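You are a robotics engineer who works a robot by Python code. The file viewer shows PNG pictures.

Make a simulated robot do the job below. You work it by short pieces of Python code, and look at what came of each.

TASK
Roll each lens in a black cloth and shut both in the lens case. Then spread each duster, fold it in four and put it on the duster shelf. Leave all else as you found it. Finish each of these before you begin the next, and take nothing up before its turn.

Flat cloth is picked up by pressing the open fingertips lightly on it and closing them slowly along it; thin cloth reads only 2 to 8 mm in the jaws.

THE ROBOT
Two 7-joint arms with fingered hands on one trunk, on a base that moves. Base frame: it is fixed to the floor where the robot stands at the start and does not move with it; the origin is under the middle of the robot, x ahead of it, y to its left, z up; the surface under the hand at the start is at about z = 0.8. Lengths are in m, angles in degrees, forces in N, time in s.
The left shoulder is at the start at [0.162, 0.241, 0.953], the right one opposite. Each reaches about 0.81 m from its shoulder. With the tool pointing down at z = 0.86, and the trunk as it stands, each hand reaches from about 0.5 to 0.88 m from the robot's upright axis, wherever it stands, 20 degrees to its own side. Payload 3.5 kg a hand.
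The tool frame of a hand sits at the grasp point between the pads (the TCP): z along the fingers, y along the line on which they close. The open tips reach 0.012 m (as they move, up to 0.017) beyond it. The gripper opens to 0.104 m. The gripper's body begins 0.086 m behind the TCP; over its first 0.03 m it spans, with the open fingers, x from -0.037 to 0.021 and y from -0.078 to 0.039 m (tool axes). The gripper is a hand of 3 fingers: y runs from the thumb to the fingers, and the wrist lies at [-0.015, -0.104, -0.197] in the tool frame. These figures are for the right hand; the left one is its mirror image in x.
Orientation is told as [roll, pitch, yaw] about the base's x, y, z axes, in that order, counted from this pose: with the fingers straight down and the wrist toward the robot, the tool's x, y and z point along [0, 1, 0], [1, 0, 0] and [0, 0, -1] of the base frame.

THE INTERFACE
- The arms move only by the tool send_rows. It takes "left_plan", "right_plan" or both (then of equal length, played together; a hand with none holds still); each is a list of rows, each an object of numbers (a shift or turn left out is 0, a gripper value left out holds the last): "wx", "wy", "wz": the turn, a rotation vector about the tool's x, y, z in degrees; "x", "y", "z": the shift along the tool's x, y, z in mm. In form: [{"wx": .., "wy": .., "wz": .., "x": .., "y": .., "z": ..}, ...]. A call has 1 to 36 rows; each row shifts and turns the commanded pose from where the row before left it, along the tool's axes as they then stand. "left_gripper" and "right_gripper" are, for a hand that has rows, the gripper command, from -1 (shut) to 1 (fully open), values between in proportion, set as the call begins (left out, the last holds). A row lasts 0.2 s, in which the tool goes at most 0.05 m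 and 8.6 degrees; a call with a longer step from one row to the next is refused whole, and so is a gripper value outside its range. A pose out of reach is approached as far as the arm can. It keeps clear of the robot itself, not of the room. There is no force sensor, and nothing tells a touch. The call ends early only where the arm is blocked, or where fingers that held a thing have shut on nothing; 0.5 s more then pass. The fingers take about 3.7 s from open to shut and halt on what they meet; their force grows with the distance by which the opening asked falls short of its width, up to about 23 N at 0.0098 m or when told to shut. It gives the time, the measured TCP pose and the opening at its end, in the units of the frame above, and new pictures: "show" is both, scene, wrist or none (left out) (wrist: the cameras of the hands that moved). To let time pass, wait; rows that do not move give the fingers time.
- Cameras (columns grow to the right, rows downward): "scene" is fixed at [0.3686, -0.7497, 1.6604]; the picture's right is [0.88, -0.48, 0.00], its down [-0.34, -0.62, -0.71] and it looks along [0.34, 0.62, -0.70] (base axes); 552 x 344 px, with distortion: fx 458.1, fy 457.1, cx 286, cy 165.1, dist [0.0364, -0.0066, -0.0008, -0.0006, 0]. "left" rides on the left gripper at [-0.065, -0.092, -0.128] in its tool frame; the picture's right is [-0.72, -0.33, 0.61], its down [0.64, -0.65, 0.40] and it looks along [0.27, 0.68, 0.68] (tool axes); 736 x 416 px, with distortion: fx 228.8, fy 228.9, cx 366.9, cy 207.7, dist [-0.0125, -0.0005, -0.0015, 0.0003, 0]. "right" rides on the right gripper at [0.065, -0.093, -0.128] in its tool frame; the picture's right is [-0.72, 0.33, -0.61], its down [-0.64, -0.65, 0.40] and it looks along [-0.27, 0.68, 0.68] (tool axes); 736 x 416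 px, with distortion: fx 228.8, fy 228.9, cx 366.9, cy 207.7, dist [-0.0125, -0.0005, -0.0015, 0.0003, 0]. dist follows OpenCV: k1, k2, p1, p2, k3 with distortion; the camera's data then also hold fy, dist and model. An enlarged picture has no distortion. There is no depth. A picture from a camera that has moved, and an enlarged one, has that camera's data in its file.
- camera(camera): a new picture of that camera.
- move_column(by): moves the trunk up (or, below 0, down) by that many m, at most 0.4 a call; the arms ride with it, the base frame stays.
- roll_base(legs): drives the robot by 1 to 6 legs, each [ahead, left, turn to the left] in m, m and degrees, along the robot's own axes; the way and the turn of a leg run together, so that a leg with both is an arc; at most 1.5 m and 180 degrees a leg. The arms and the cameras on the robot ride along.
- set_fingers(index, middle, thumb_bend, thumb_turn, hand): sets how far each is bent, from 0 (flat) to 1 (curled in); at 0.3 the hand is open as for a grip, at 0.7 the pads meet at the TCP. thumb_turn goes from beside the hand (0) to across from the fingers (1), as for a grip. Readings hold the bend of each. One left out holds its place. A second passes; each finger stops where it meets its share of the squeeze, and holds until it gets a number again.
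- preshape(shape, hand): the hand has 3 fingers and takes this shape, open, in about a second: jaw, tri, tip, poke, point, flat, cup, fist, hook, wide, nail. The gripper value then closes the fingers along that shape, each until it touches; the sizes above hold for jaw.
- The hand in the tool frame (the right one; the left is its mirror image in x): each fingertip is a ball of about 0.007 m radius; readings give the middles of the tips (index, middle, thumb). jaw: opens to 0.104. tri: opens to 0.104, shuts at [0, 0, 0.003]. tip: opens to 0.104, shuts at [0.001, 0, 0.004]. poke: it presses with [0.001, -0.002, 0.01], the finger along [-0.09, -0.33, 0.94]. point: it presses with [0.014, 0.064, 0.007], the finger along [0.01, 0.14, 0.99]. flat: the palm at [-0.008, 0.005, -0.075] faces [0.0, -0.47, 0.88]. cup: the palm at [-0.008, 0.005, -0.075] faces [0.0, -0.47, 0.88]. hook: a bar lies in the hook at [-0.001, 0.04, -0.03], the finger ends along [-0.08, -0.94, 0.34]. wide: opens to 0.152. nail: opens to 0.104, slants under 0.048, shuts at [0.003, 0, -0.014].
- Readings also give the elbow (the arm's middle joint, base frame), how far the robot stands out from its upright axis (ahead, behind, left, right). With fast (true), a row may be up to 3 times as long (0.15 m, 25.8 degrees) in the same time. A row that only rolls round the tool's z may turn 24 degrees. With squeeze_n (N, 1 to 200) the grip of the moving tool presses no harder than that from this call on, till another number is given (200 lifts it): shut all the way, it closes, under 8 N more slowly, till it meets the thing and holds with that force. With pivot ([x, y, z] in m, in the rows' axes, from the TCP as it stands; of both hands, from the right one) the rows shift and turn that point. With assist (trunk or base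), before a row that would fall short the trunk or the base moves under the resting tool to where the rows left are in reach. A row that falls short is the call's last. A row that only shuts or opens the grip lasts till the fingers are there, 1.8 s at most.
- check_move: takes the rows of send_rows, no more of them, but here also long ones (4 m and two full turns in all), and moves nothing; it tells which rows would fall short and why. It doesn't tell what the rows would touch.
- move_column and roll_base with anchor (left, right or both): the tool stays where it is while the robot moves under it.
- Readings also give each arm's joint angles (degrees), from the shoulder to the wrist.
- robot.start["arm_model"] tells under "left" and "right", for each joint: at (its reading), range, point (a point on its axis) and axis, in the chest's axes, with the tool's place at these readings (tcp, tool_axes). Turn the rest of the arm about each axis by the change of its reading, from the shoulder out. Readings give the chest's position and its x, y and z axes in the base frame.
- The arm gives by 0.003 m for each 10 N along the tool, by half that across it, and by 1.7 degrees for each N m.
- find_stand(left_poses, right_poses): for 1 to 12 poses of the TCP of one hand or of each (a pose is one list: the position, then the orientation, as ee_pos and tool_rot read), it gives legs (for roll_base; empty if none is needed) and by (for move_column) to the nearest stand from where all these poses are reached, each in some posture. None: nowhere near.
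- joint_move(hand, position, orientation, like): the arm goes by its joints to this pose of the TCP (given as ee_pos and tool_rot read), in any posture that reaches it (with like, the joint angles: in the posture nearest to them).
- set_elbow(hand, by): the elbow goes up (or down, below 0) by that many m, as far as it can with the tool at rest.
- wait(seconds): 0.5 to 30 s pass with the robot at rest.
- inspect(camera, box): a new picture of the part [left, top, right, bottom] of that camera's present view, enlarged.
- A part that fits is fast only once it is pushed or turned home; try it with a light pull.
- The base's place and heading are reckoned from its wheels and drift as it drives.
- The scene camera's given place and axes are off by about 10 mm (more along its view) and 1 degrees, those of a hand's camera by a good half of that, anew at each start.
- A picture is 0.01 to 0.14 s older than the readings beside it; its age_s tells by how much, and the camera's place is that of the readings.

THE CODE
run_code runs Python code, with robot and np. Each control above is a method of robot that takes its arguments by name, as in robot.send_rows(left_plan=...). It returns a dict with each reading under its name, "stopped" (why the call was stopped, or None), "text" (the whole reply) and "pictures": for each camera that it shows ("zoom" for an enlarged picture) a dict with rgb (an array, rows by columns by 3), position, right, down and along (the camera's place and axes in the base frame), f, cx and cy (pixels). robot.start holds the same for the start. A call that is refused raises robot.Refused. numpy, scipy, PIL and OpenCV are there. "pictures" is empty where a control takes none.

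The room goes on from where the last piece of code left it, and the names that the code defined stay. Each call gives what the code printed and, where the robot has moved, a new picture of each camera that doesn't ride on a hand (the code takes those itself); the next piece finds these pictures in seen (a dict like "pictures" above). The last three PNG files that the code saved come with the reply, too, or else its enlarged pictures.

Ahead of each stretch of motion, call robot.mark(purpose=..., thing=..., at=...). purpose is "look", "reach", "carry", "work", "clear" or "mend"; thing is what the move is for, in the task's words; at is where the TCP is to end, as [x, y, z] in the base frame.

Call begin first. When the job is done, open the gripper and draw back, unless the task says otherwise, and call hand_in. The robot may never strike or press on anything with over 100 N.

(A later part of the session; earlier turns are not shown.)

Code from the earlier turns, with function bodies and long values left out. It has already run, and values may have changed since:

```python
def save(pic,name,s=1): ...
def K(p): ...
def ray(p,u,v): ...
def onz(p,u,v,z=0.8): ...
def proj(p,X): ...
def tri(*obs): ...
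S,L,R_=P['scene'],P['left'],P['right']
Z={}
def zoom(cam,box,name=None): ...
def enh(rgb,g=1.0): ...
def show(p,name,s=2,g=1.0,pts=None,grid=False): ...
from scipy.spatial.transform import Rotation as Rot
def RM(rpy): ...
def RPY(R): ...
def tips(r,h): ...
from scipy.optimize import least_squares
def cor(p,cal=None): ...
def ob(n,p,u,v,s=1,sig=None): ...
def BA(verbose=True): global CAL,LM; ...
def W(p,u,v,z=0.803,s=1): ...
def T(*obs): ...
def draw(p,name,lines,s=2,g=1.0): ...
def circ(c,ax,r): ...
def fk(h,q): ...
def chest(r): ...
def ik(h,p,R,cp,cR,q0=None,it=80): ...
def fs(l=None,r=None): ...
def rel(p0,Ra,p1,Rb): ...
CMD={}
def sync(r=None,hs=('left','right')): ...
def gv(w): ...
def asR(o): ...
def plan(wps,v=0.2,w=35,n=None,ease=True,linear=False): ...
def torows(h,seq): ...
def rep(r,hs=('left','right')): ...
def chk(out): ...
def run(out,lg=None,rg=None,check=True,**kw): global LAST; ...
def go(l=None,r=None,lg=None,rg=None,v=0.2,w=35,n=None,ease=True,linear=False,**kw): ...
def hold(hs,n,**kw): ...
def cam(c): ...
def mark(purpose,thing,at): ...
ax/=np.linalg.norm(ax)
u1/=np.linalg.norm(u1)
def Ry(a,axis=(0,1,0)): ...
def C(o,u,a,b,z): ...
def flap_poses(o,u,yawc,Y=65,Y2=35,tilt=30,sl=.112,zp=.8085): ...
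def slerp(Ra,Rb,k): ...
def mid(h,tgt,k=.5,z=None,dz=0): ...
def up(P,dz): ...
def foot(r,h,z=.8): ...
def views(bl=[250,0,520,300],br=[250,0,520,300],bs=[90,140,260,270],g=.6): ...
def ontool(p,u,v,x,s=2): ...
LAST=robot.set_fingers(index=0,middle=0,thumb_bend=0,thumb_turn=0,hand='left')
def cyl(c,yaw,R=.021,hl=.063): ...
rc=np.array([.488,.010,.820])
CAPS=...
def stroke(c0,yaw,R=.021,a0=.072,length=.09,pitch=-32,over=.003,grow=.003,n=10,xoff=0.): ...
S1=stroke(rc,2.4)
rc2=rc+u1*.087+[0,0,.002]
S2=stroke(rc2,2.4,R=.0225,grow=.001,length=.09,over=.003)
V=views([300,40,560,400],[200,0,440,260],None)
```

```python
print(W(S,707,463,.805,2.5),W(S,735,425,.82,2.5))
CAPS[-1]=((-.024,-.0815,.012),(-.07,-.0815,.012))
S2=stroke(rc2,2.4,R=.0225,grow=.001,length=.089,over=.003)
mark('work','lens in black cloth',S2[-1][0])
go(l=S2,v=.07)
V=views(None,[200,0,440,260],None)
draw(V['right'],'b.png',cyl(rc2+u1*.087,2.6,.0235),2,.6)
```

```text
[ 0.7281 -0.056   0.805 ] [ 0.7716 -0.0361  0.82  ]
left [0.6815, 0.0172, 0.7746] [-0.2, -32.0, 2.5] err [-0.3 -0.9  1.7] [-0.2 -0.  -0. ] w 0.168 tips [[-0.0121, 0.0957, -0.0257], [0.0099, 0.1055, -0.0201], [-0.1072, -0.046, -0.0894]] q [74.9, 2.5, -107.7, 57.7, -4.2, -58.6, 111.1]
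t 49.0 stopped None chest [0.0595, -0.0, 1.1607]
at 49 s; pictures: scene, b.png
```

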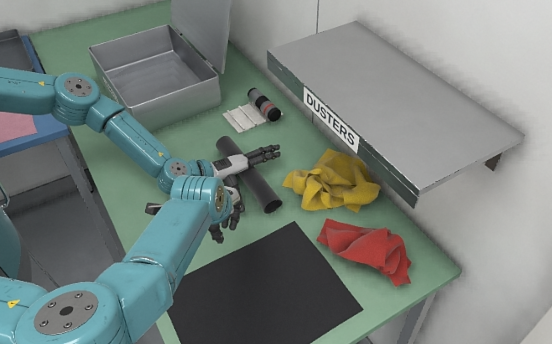

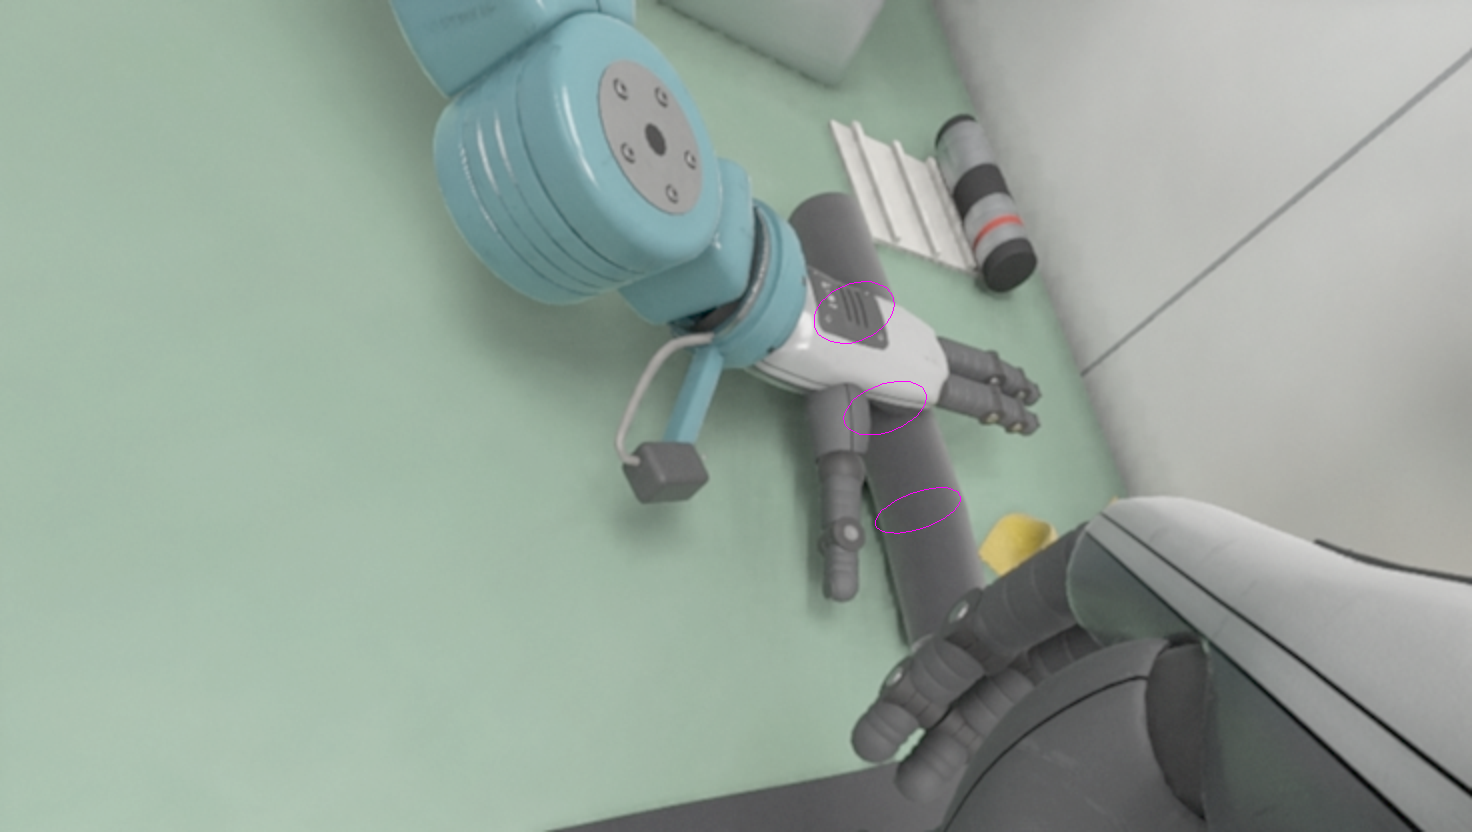

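```python
mark('clear','lens in black cloth',[.70,.20,.90])
go(l=[up(CMD['left'],.025),([.675,.06,.865],[0,-26,3]),([.69,.19,.90],[0,-12,4])],v=.18)
mark('reach','second lens',[.822,.235,.826])
LAST=robot.preshape(shape='jaw',hand='left');print(LAST['left_bend'],LAST['left_gripper_width'])
show(zoom('scene',[190,110,310,230]),'a.png',2,.6)
show(cam('left'),'b.png',2,.6)
```

```text
left [0.6904, 0.1899, 0.9002] [-0.1, -12.0, 3.8] err [ 0.4 -0.1  0.2] [-0.1 -0.  -0.2] w 0.168 tips [[-0.0121, 0.0957, -0.0257], [0.0099, 0.1055, -0.0201], [-0.1072, -0.046, -0.0894]] q [96.7, 32.9, -102.0, 81.6, 40.9, -53.0, 75.1]
t 51.3 stopped None chest [0.0599, -0.0, 1.1611]
[0.28, 0.29, 0.29, 0.93] 0.1017
at 52 s; pictures: scene, a.png, b.png
```

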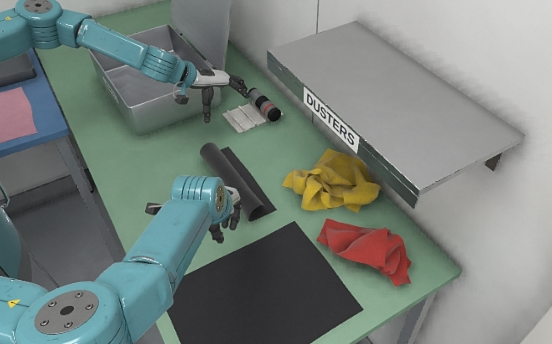

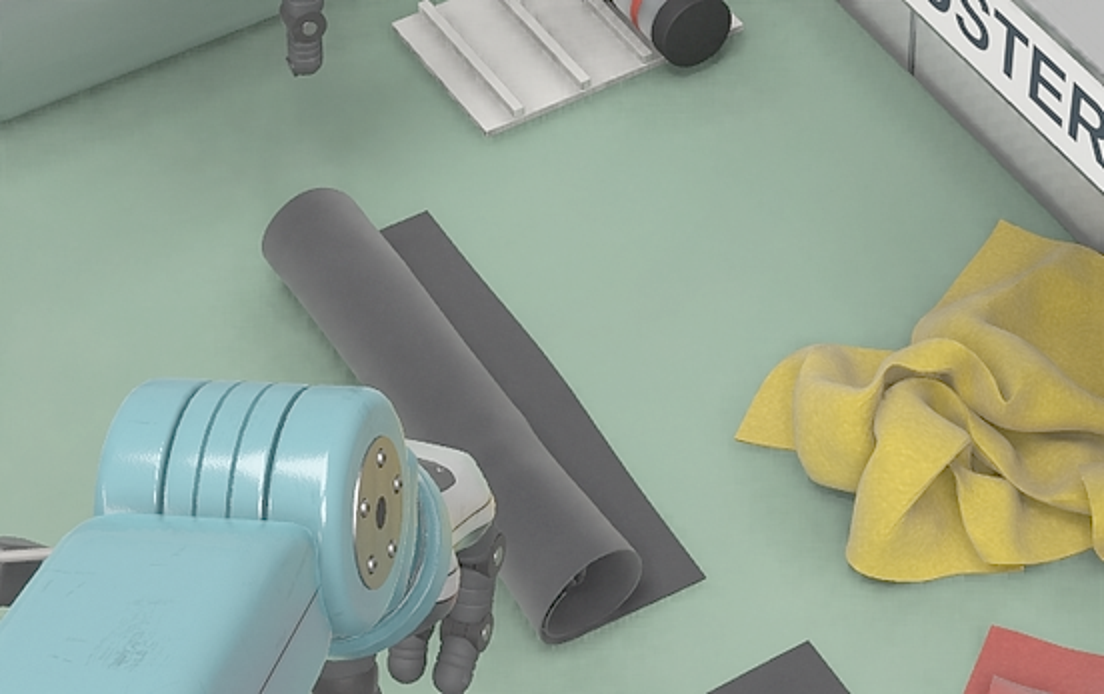

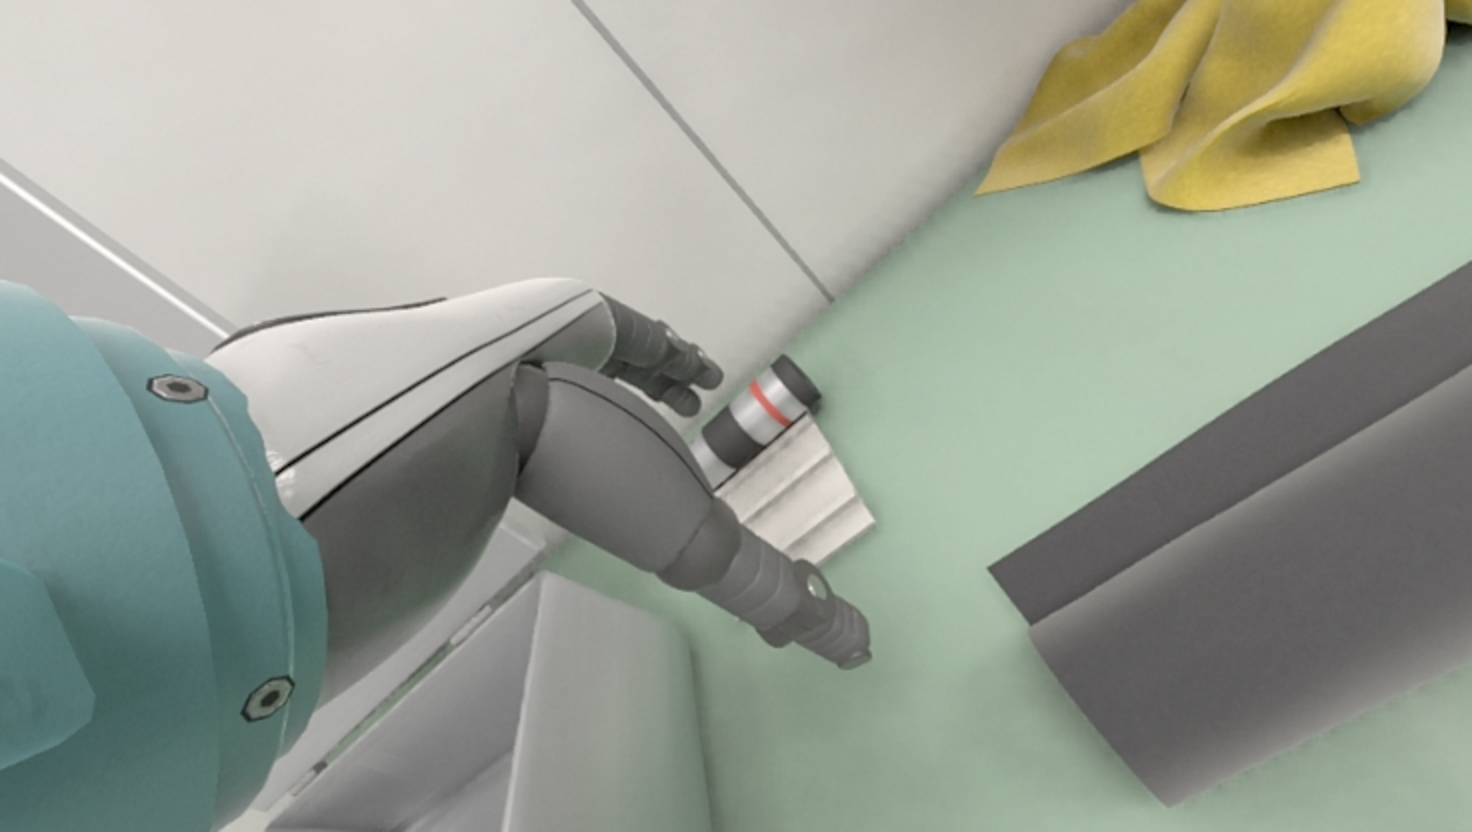

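```python
DR=np.zeros(3)  # odometry -> room: x,y,theta
def Rz(a): return Rot.from_rotvec([0,0,a]).as_matrix()
def o2w(p,d=None):
    d=DR if d is None else d
    return Rz(d[2])@np.array(p,float)+[d[0],d[1],0]
def pose(r,h): return o2w(r[h+'_ee_pos']),Rz(DR[2])@RM(r[h+'_tool_rot'])
def sync(r=None,hs=('left','right')):
    r=r or LAST
    for h in hs: CMD[h]=pose(r,h)
def tips(r,h):
    p,R=pose(r,h);return p+np.array(r[h+'_fingertips'])@R.T
def rep(r,hs=('left','right')):
    for h in hs:
        p,R=pose(r,h);e=p-CMD[h][0];a=np.degrees(Rot.from_matrix(R@CMD[h][1].T).as_rotvec())
        print(h,p,RPY(R).round(1),'err',np.round(e*1000,1),np.round(a,1),'w',r[h+'_gripper_width'],'tips',r[h+'_fingertips'],'q',r[h+'_joint angles'])
    print('t',r['time_s'],'stopped',r['stopped'],'chest',r['chest position'],'base',r['robot x, y, heading'])
STAND=0;DRS={0:DR.copy()}
_cor=cor
def cor(p,cal=None,d=None):
    if p.get('done'): return p
    q=_cor(p,cal)
    if p['cam']!='scene':
        d=DRS[p.get('stand',0)] if d is None else d
        q['position']=o2w(q['position'],d)
        for k in ['right','down','along']: q[k]=Rz(d[2])@q[k]
    return q
def cam(c):
    p=robot.camera(camera=c)['pictures'][c];p['cam']=c;p['stand']=STAND;return p
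def zoom(c,box,name=None):
    p=robot.inspect(camera=c,box=[int(b) for b in box])['pictures']['zoom'];p['cam']=c;p['stand']=STAND
    if name: Z[name]=p
    return p
def drive(legs,**kw):
    global LAST,STAND
    LAST=robot.roll_base(legs=legs,**kw);STAND+=1;DRS[STAND]=DR.copy();sync();rep(LAST)
    if LAST['stopped']: print(LAST['text'])
def relocate(obs,sig=(.006,.006,.01)):
    """obs: (world point, picture, u, v, scale) from hand cameras at this stand"""
    global DR
    b=np.array(list(LAST['robot x, y, heading'][:2])+[0.]);d0=DR.copy()
    def f(d):
        r=[]
        for X,p,u,v,s in obs:
            o,ry=ray(cor(p,d=d),(u+.5)/s-.5,(v+.5)/s-.5);w=np.array(X)-o;r+=list(np.cross(w/np.linalg.norm(w),ry)/.003)
        return np.r_[r,(o2w(b,d)-o2w(b,d0))[:2]/sig[:2],(d[2]-d0[2])/sig[2]]
    s=least_squares(f,d0,loss='soft_l1');d=s.x
    for h in CMD:
        p,R=CMD[h];po=Rz(-d0[2])@(p-[d0[0],d0[1],0]);CMD[h]=(o2w(po,d),Rz(d[2]-d0[2])@R)
    DR=d;DRS[STAND]=d.copy();print('drift',d[:2],np.degrees(d[2]),'res',np.linalg.norm(s.fun[:-3].reshape(-1,3),axis=1).round(1))
L2=LM['lens2_end']+ax*.0635;print(L2)
drive([[.09,0,0]])
go(l=[([.81,.228,.89],[0,-5,4.4]),([L2[0]+.001,L2[1]-.001,.868],[0,-3,4.4])],lg=gv(.06),v=.1)
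a=zoom('left',[290,130,560,330])
draw(a,'a.png',[circ(LM['lens2_end'],ax,0.019),circ(LM['lens2_end']+ax*0.126,ax,0.017)]+[[LM[k]] for k in ['tray_nr','tray_nl']],2,.8)
```

```text
[0.8227 0.2353 0.8257]
left [0.7794 0.1888 0.9009] [ -0.1 -12.1   3.8] err [0. 0. 0.] [0. 0. 0.] w 0.098 tips [[-0.006, 0.0592, 0.0027], [0.0114, 0.0589, 0.0028], [0.0004, -0.0592, 0.0023]] q [96.7, 32.9, -102.0, 81.7, 40.8, -53.2, 75.3]
right [ 0.6087 -0.1996  0.9206] [ 0.1  5.  44.9] err [0. 0. 0.] [0. 0. 0.] w 0.0232 tips [[0.0065, 0.0188, 0.0035], [-0.012, 0.018, 0.0038], [-0.0004, -0.019, 0.0034]] q [116.8, 51.8, -118.7, 106.8, -88.9, 41.1, -170.6]
t 53.7 stopped None chest [0.1488, -0.0001, 1.1612] base [0.0889, 0.0005, -0.1]
left [0.8242 0.2335 0.8674] [ 0.1 -3.   4.1] err [ 0.5 -0.8 -0.6] [ 0.1  0.  -0.3] w 0.0598 tips [[-0.0062, 0.0376, 0.004], [0.01, 0.0373, 0.0042], [0.0002, -0.0379, 0.0026]] q [92.9, 24.2, -99.1, 51.1, 64.5, -44.9, 45.6]
t 55.5 stopped None chest [0.1496, -0.0001, 1.1611] base [0.0893, 0.0005, -0.1]
at 55 s; pictures: scene, a.png
```

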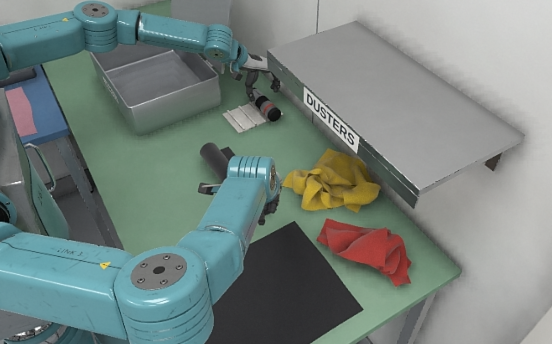

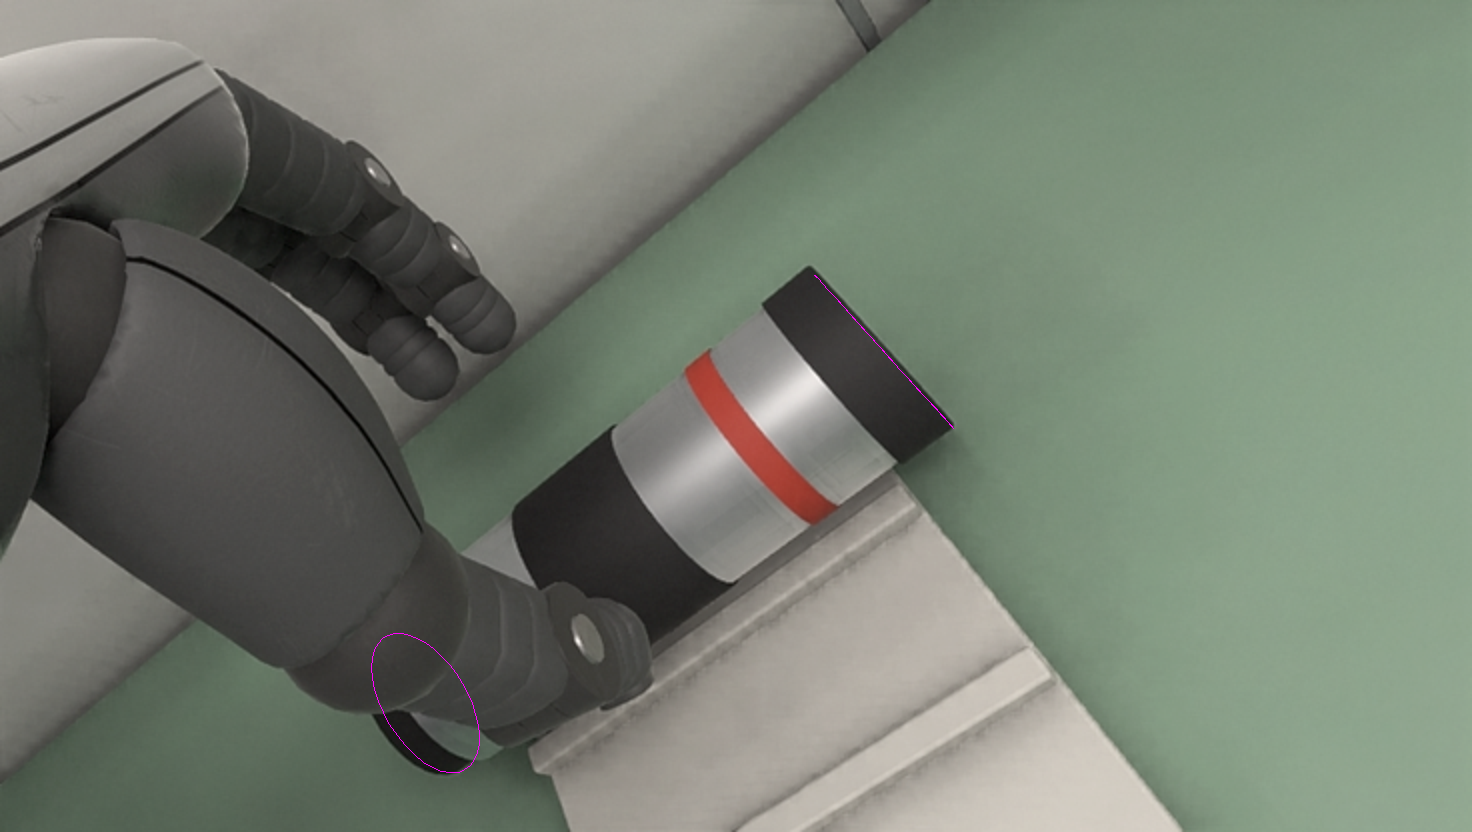

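```python
g=np.array([L2[0]+.001,L2[1]-.0015,.826])
go(l=[([g[0],g[1],.85],[0,-1,4.4]),(g,[0,0,4.4])],v=.1)
hold(['left'],1,lg=-1,squeeze_n=14)
u2=(LM['c2fl']-LM['c2nl']);print(np.linalg.norm(u2),np.linalg.norm(LM['c2fr']-LM['c2fl']));u2[2]=0;u2/=np.linalg.norm(u2);v2=np.cross([0,0,1],u2);yaw2=np.degrees(np.arctan2(u2[1],u2[0]));n2=LM['c2nl']-v2*.1295;print(yaw2,n2)
pl2=C(n2,u2,.114,0,.82)
mark('carry','second lens',pl2)
go(l=[([g[0]-.002,g[1],.865],[0,0,4.4]),([.75,.17,.895],[0,0,4]),([pl2[0]+.09,pl2[1]+.30,.89],[0,3,yaw2])],v=.2)
show(cam('left'),'a.png',2,.7);show(cam('right'),'b.png',2,.7)
```

```text
left [0.8237 0.2335 0.8254] [0.1 0.1 4.4] err [ 0.  -0.3 -0.6] [ 0.1  0.1 -0. ] w 0.0598 tips [[-0.0062, 0.0376, 0.004], [0.01, 0.0373, 0.0042], [0.0002, -0.0379, 0.0026]] q [88.0, 18.7, -96.8, 39.3, 68.8, -43.0, 37.5]
t 57.3 stopped None chest [0.1496, -0.0001, 1.1611] base [0.0893, 0.0005, -0.1]
left [0.8236 0.234  0.8253] [0.1 0.1 4.4] err [-0.1  0.2 -0.7] [ 0.1  0.1 -0. ] w 0.036 tips [[-0.0064, 0.0228, 0.0043], [0.0111, 0.024, 0.0026], [0.0008, -0.0266, 0.0033]] q [88.0, 18.8, -96.9, 39.3, 68.8, -43.0, 37.6]
t 58.9 stopped None chest [0.1496, -0.0, 1.1611] base [0.0892, 0.0005, -0.1]
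0.34010236127538046 0.2589084442303097
2.30887543296828 [ 0.3657 -0.3088  0.8008]
left [ 0.5698 -0.004   0.8902] [0.2 3.  2.1] err [0.2 0.2 0.2] [ 0.2  0.  -0.2] w 0.035 tips [[-0.0064, 0.0228, 0.0043], [0.0107, 0.0235, 0.0039], [0.0008, -0.0266, 0.0033]] q [99.1, 13.0, -101.8, 107.4, 52.1, -84.8, 101.9]
t 61.8 stopped None chest [0.1498, 0.0001, 1.1605] base [0.0892, 0.0005, -0.1]
at 62 s; pictures: scene, a.png, b.png
```

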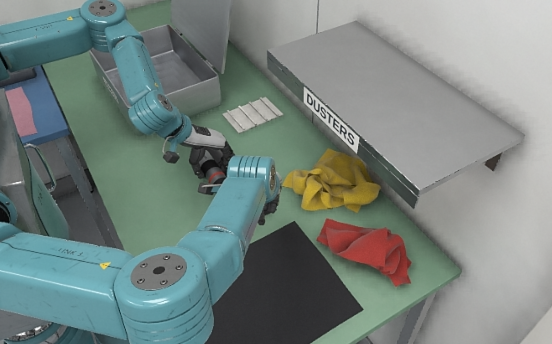

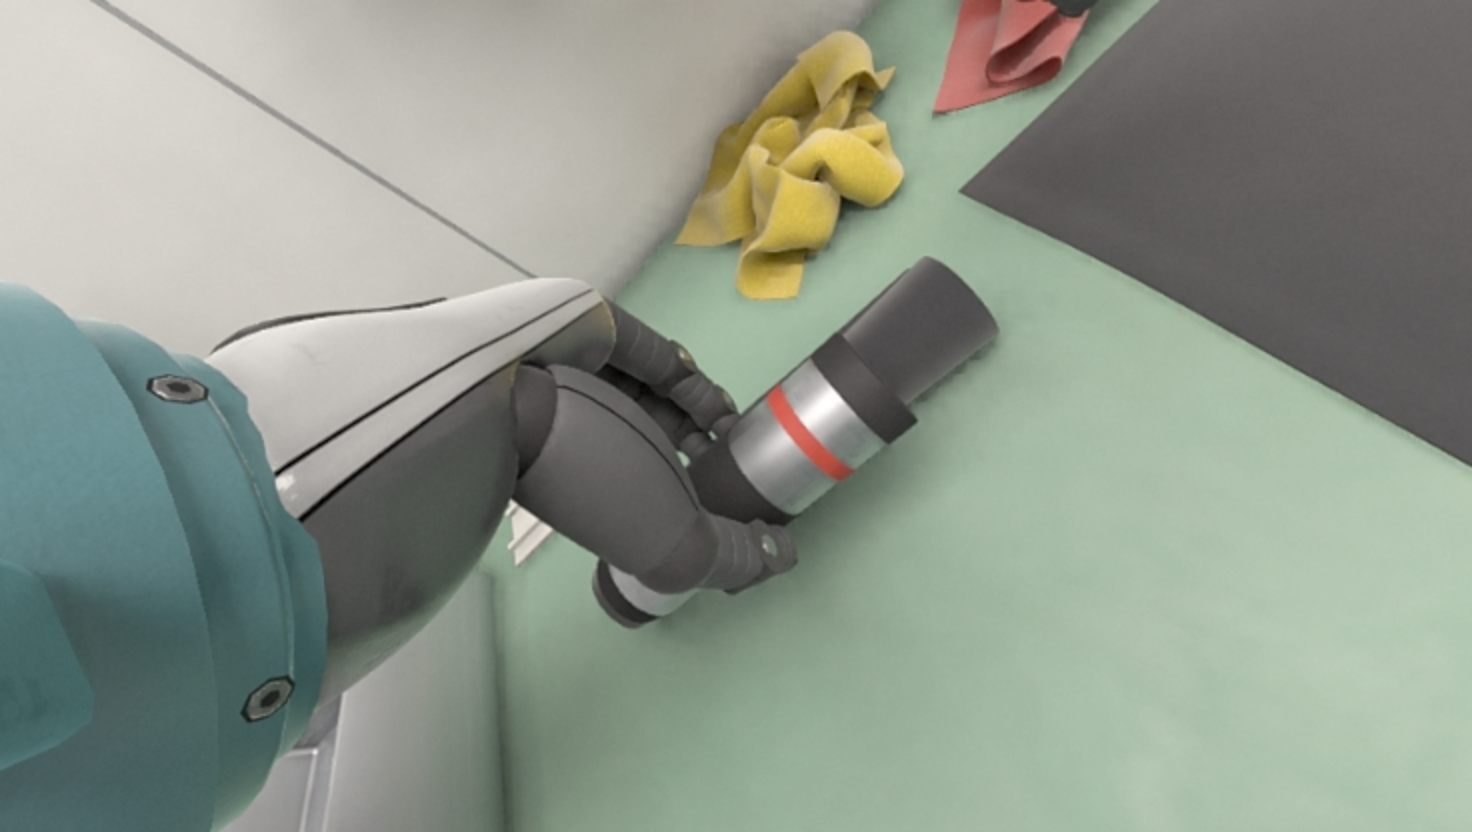

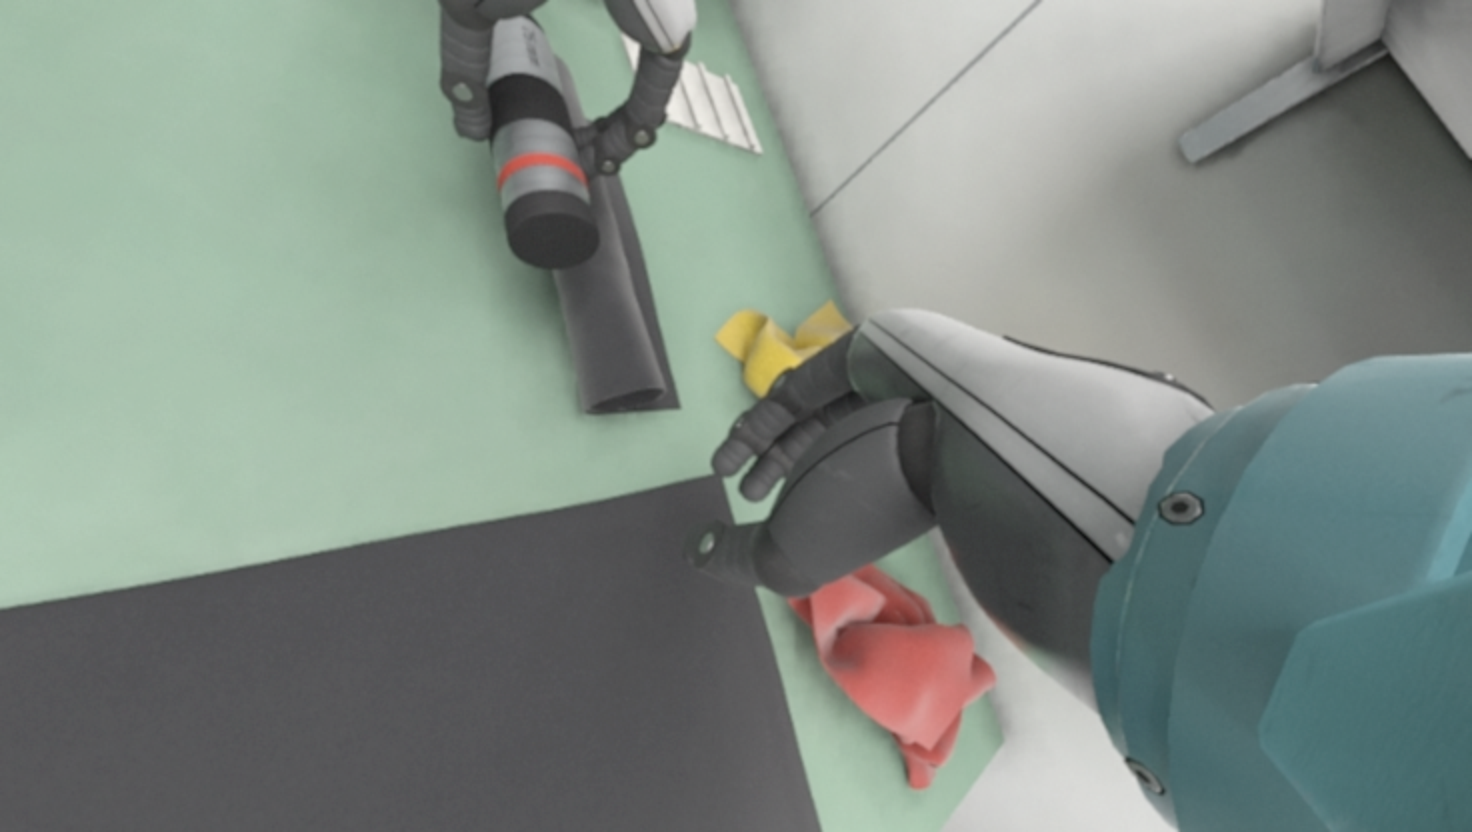

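```python
drive([[-.09,-.305,0]])
a=cam('left');b=cam('right')
pts=[[LM[k]] for k in ['c2nl','c2fl','c2fr','r_l','y_fl','tray_nr','tray_nl']]+[[LM['c2nl']-v2*.259]]
draw(a,'a.png',pts,2,.7);draw(b,'b.png',pts,2,.7)
```

```text
left [ 0.4817 -0.3067  0.8901] [0.2 3.  1.8] err [0. 0. 0.] [0. 0. 0.] w 0.035 tips [[-0.0064, 0.0228, 0.0043], [0.0107, 0.0235, 0.0039], [-0.0009, -0.0267, 0.0036]] q [99.1, 13.1, -101.8, 107.4, 52.1, -84.7, 101.8]
right [ 0.5202 -0.5024  0.9204] [ 0.1  5.  44.6] err [0. 0. 0.] [0. 0. 0.] w 0.0232 tips [[0.0065, 0.0188, 0.0035], [-0.012, 0.018, 0.0038], [-0.0004, -0.019, 0.0034]] q [116.9, 51.9, -118.6, 106.9, -88.9, 41.2, -170.6]
t 64.3 stopped None chest [0.0615, -0.3005, 1.1605] base [0.0019, -0.3015, -0.3]
at 64 s; pictures: scene, a.png, b.png
```

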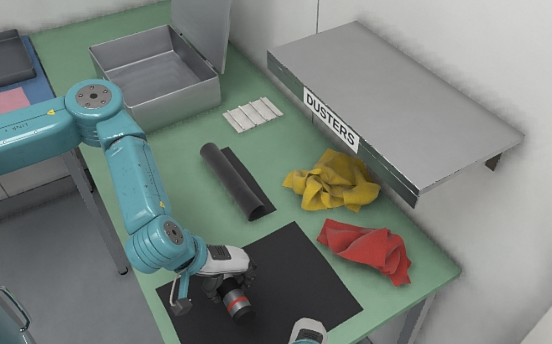

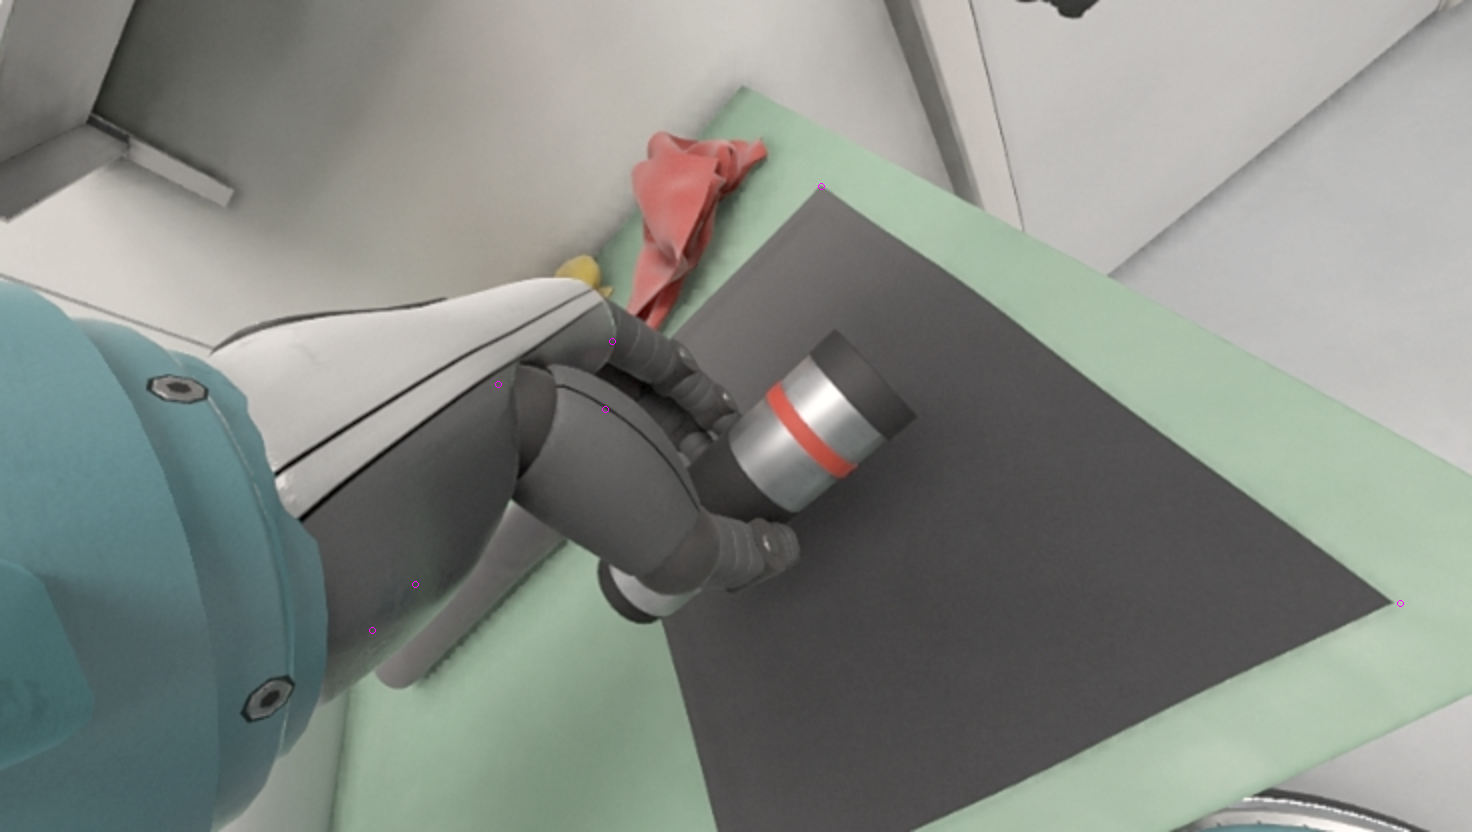

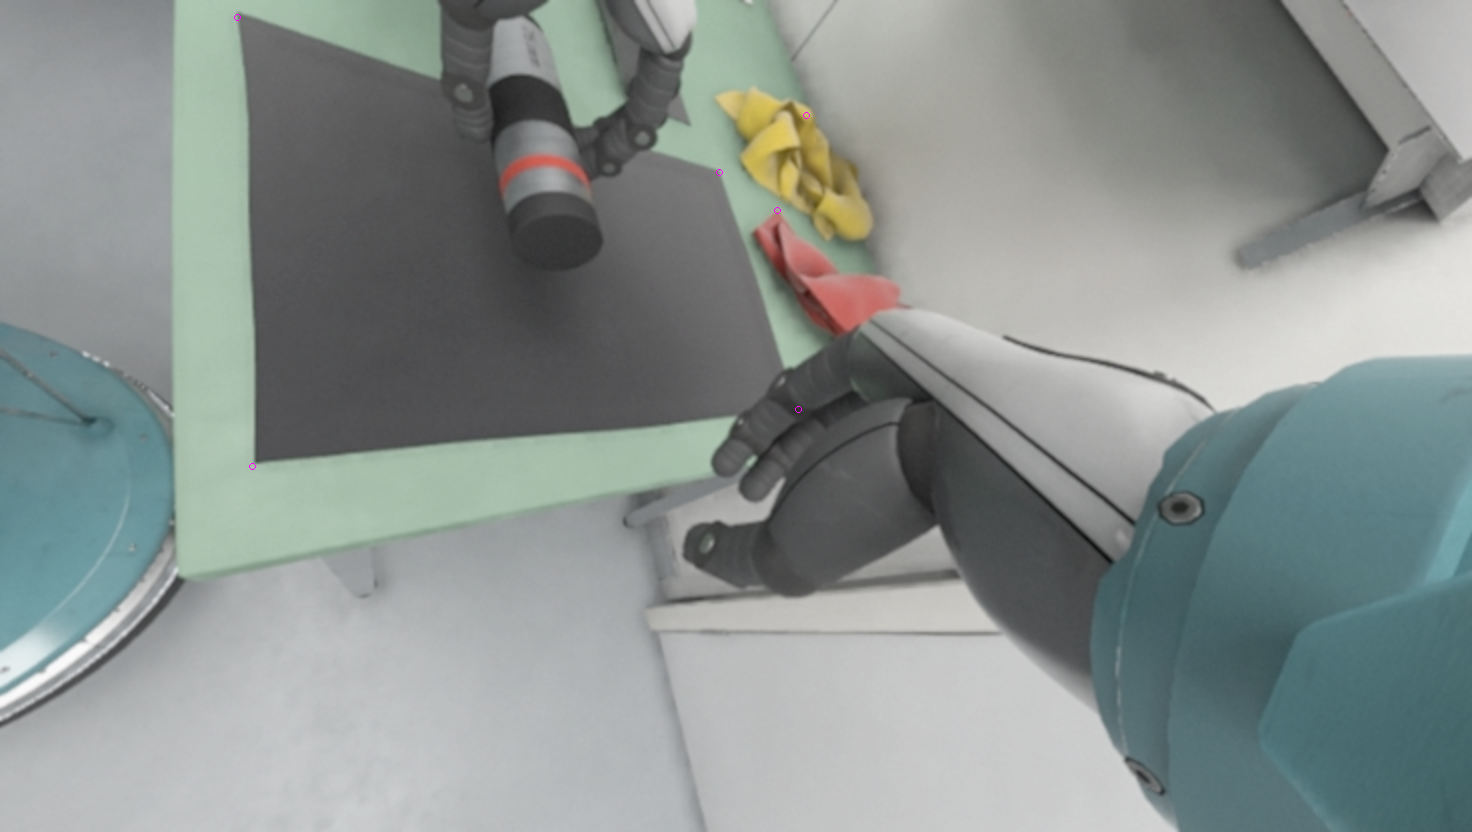

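```python
relocate([(LM['c2fr'],a,822,187,2),(LM['c2nl'],b,239,12,2),(LM['c2fl'],b,719,171,2),(LM['r_l'],b,777,210,2)])
c2nr=(W(a,1394,603,.8005,2)+W(b,255,462,.8005,2))/2;print(W(a,1394,603,.8005,2),W(b,255,462,.8005,2),np.linalg.norm(c2nr-LM['c2nl']))
LM['c2nr']=c2nr;n2=(c2nr+LM['c2nl'])/2;pl2=C(n2,u2,.114,0,.8197)
go(l=[(pl2+[0,0,.03],[0,4,yaw2]),(pl2,[0,5,yaw2])],v=.08)
mark('clear','second lens',pl2+[0,0,.05])
hold(['left'],1,lg=gv(.052))
show(cam('right'),'b.png',2,.7)
```

```text
drift [-0.0012 -0.0049] 0.31974975491985086 res [0.5 0.8 0.2 0.2]
[ 0.3728 -0.4401  0.8005] [ 0.3727 -0.4393  0.8005] 0.26053743854851563
left [ 0.4804 -0.3055  0.8208] [0.2 5.  2.1] err [-0.2 -0.5  1.1] [ 0.2  0.  -0.2] w 0.0353 tips [[-0.0064, 0.0228, 0.0043], [0.0107, 0.0235, 0.0039], [0.0, -0.0268, 0.003]] q [91.9, 12.3, -106.8, 102.4, 45.8, -79.0, 102.7]
t 66.1 stopped None chest [0.061, -0.3009, 1.1611] base [0.0018, -0.3018, -0.3]
left [ 0.4805 -0.3055  0.8197] [0.2 5.  2.1] err [-0.1 -0.5  0. ] [ 0.2  0.  -0.2] w 0.0512 tips [[-0.0062, 0.0332, 0.0041], [0.0114, 0.033, 0.0033], [-0.0002, -0.0336, 0.0026]] q [91.8, 12.3, -106.8, 102.3, 45.7, -79.0, 102.7]
t 67.4 stopped None chest [0.0611, -0.3009, 1.1611] base [0.0018, -0.3018, -0.3]
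at 67 s; pictures: scene, b.png
```

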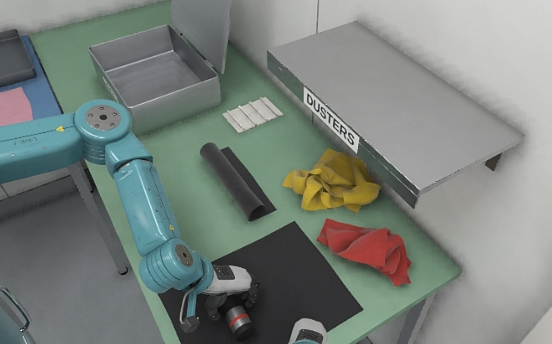

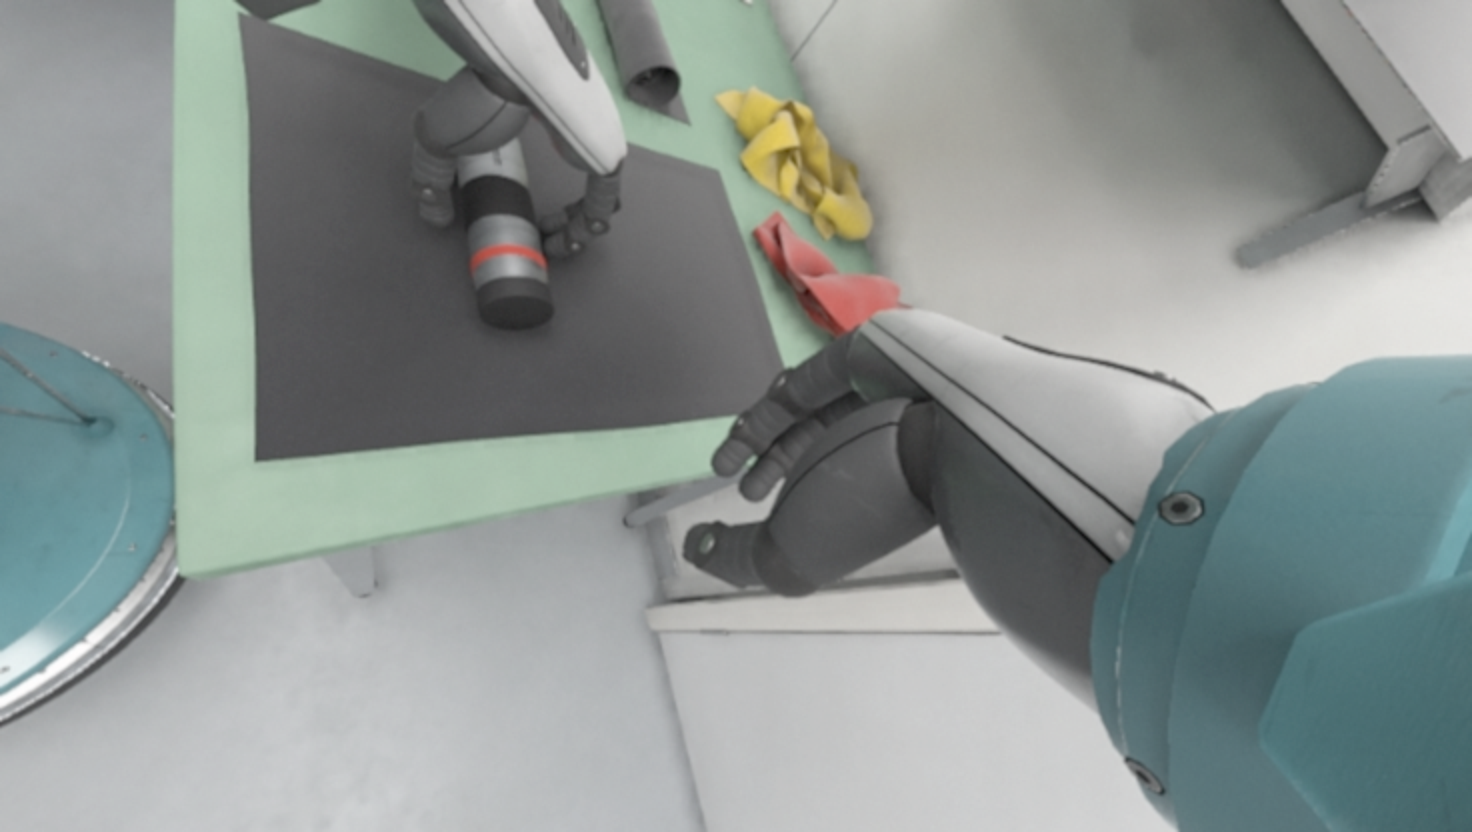

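```python
F=flap_poses(n2,u2,yaw2,65,38,28,zp=.8096)
for h,s in [('left',-1),('right',1)]:
    F[h]['p0'][0][1]+=s*.001;F[h]['p1'][0][1]+=s*.001
go(l=[up(CMD['left'],.045)],v=.12)
mark('reach','second black cloth',F['left']['p0'][0])
tl,tr=up(F['left']['p0'],.012),up(F['right']['p0'],.012)
go(l=[mid('left',tl,.6,z=.862),tl],r=[mid('right',tr,.6,z=.875),tr],lg=gv(.036),rg=gv(.036),v=.2,w=38)
b1=cam('left');b2=cam('right')
cs=[LM['c2nl'],LM['c2nr']]
draw(b1,'a.png',[[c] for c in cs]+foot(LAST,'left'),2,.6);draw(b2,'b.png',[[c] for c in cs]+foot(LAST,'right'),2,.6)
```

```text
left [ 0.4803 -0.3055  0.8654] [0.2 5.  2. ] err [-0.3 -0.5  0.7] [ 0.2  0.  -0.3] w 0.0515 tips [[-0.0062, 0.0332, 0.0041], [0.0114, 0.033, 0.0033], [-0.0002, -0.0336, 0.0026]] q [95.8, 13.6, -102.5, 105.7, 50.5, -82.9, 100.7]
t 68.6 stopped None chest [0.0611, -0.3009, 1.1611] base [0.0018, -0.3018, -0.3]
left [ 0.3811 -0.2111  0.8219] [  0.1   0.  -62.6] err [-0.1 -0.5  0.3] [ 0.  -0.1  0.1] w 0.0366 tips [[-0.0063, 0.0254, 0.0043], [0.0114, 0.0243, 0.0044], [0.0003, -0.0259, 0.0029]] q [101.9, 45.6, -124.2, 129.2, 40.9, -33.3, 44.9]
right [ 0.3888 -0.4074  0.8221] [ 0.  -0.1 67.1] err [-0.4 -0.3  0.5] [ 0.1 -0.  -0.2] w 0.036 tips [[0.006, 0.0245, 0.0035], [-0.0111, 0.0248, 0.0038], [0.0003, -0.0271, 0.0038]] q [98.9, 48.3, -119.7, 126.3, -126.9, 31.5, -152.9]
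t 71.3 stopped None chest [0.0616, -0.3009, 1.1597] base [0.0018, -0.3018, -0.3]
at 71 s; pictures: scene, a.png, b.png
```

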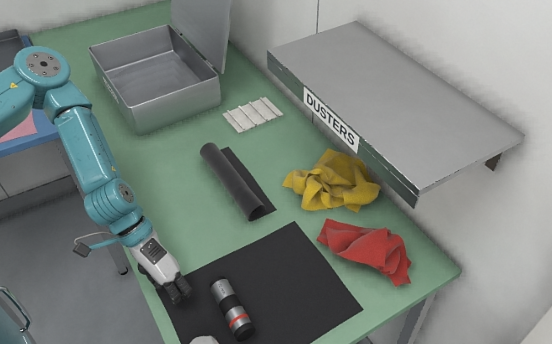

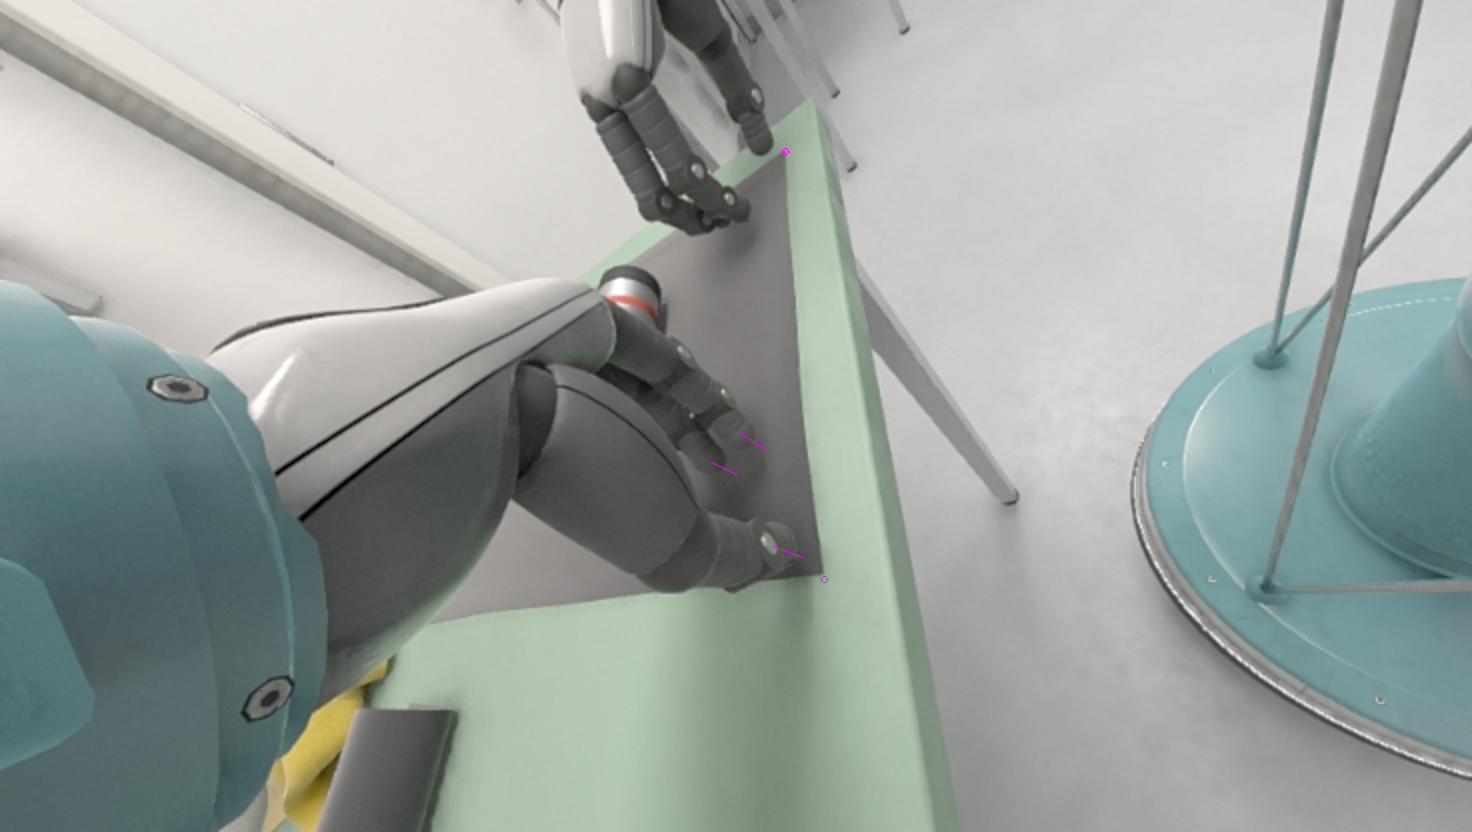

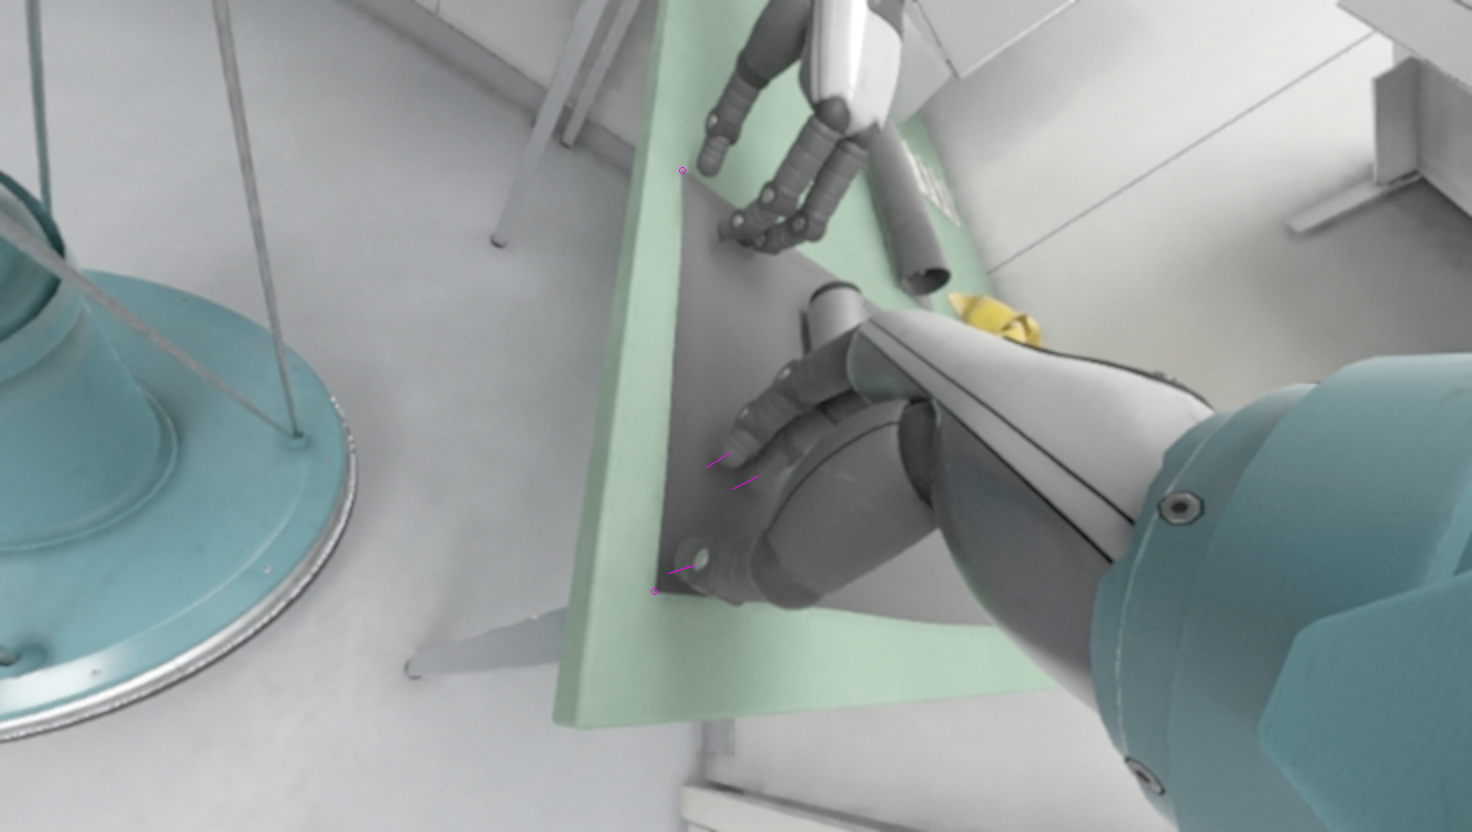

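```python
sl=.112
wp={}
for h,s in [('left',1),('right',-1)]:
    b1_=(F[h]['p1'][0]-n2)@v2-s*.001
    wp[h]=[(C(n2,u2,sl+.036,b1_,.839),Ry(25,v2)@RM([0,0,yaw2-s*33])),(C(n2,u2,sl+.044,b1_,.824),Ry(22,v2)@RM([0,0,yaw2-s*31]))]
F_=flap_poses(n2,u2,yaw2,65,35,26,zp=.8096)
for h in F: F[h]['arc']=F_[h]['arc']
print(chk({h:[F[h]['p0'],F[h]['p1']]+F[h]['arc']+wp[h] for h in F}))
go(l=[F['left']['p0']],r=[F['right']['p0']],v=.03)
mark('work','second black cloth',wp['left'][-1][0])
o={}
for h in F:
    p0,R=F[h]['p0'];p1=F[h]['p1'][0]
    o[h]=[(p0+(p1-p0)*k+[0,0,.001],R) for k in [1/6,2/6,3/6,4/6,5/6,1,1,1]]
run(o,lg=-1,rg=-1,squeeze_n=16)
V=views([250,0,520,300],[250,0,520,300],None)
```

```text
['every row is in reach']
left [ 0.3812 -0.2113  0.8126] [  0.2  -0.2 -62.5] err [ 0.  -0.7  3. ] [-0.1 -0.3  0.2] w 0.0369 tips [[-0.0063, 0.0254, 0.0043], [0.0114, 0.0243, 0.0044], [0.0003, -0.0259, 0.0029]] q [99.7, 45.4, -123.8, 128.1, 39.0, -33.1, 45.3]
right [ 0.3892 -0.4072  0.8119] [-0.1 -0.1 67.1] err [ 0.  -0.1  2.3] [ 0.1 -0.1 -0.2] w 0.0363 tips [[0.006, 0.0245, 0.0035], [-0.0111, 0.0248, 0.0038], [0.0003, -0.0271, 0.0038]] q [97.0, 47.9, -119.5, 125.0, -128.7, 30.8, -152.6]
t 72.5 stopped None chest [0.061, -0.301, 1.16] base [0.0018, -0.3018, -0.3]
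left [ 0.3889 -0.227   0.8135] [  0.1  -0.2 -62.8] err [ 0.4 -2.2  2.9] [-0.1 -0.2 -0.1] w 0.0 tips [[-0.0071, 0.0044, 0.0054], [0.0109, 0.0041, 0.0052], [0.0014, -0.0097, 0.0042]] q [99.4, 42.1, -122.4, 126.0, 40.5, -33.5, 45.9]
right [ 0.3954 -0.3915  0.8124] [-0.1 -0.2 67.2] err [0.1 0.8 1.8] [ 0.1 -0.2 -0.1] w 0.0 tips [[0.0047, 0.0021, 0.0041], [-0.0114, 0.0018, 0.0041], [-0.0001, -0.0101, 0.0029]] q [96.3, 44.8, -118.0, 123.3, -128.5, 31.7, -151.1]
t 74.6 stopped None chest [0.0612, -0.301, 1.1598] base [0.0018, -0.3018, -0.3]
at 75 s; pictures: scene, a.png, b.png
```

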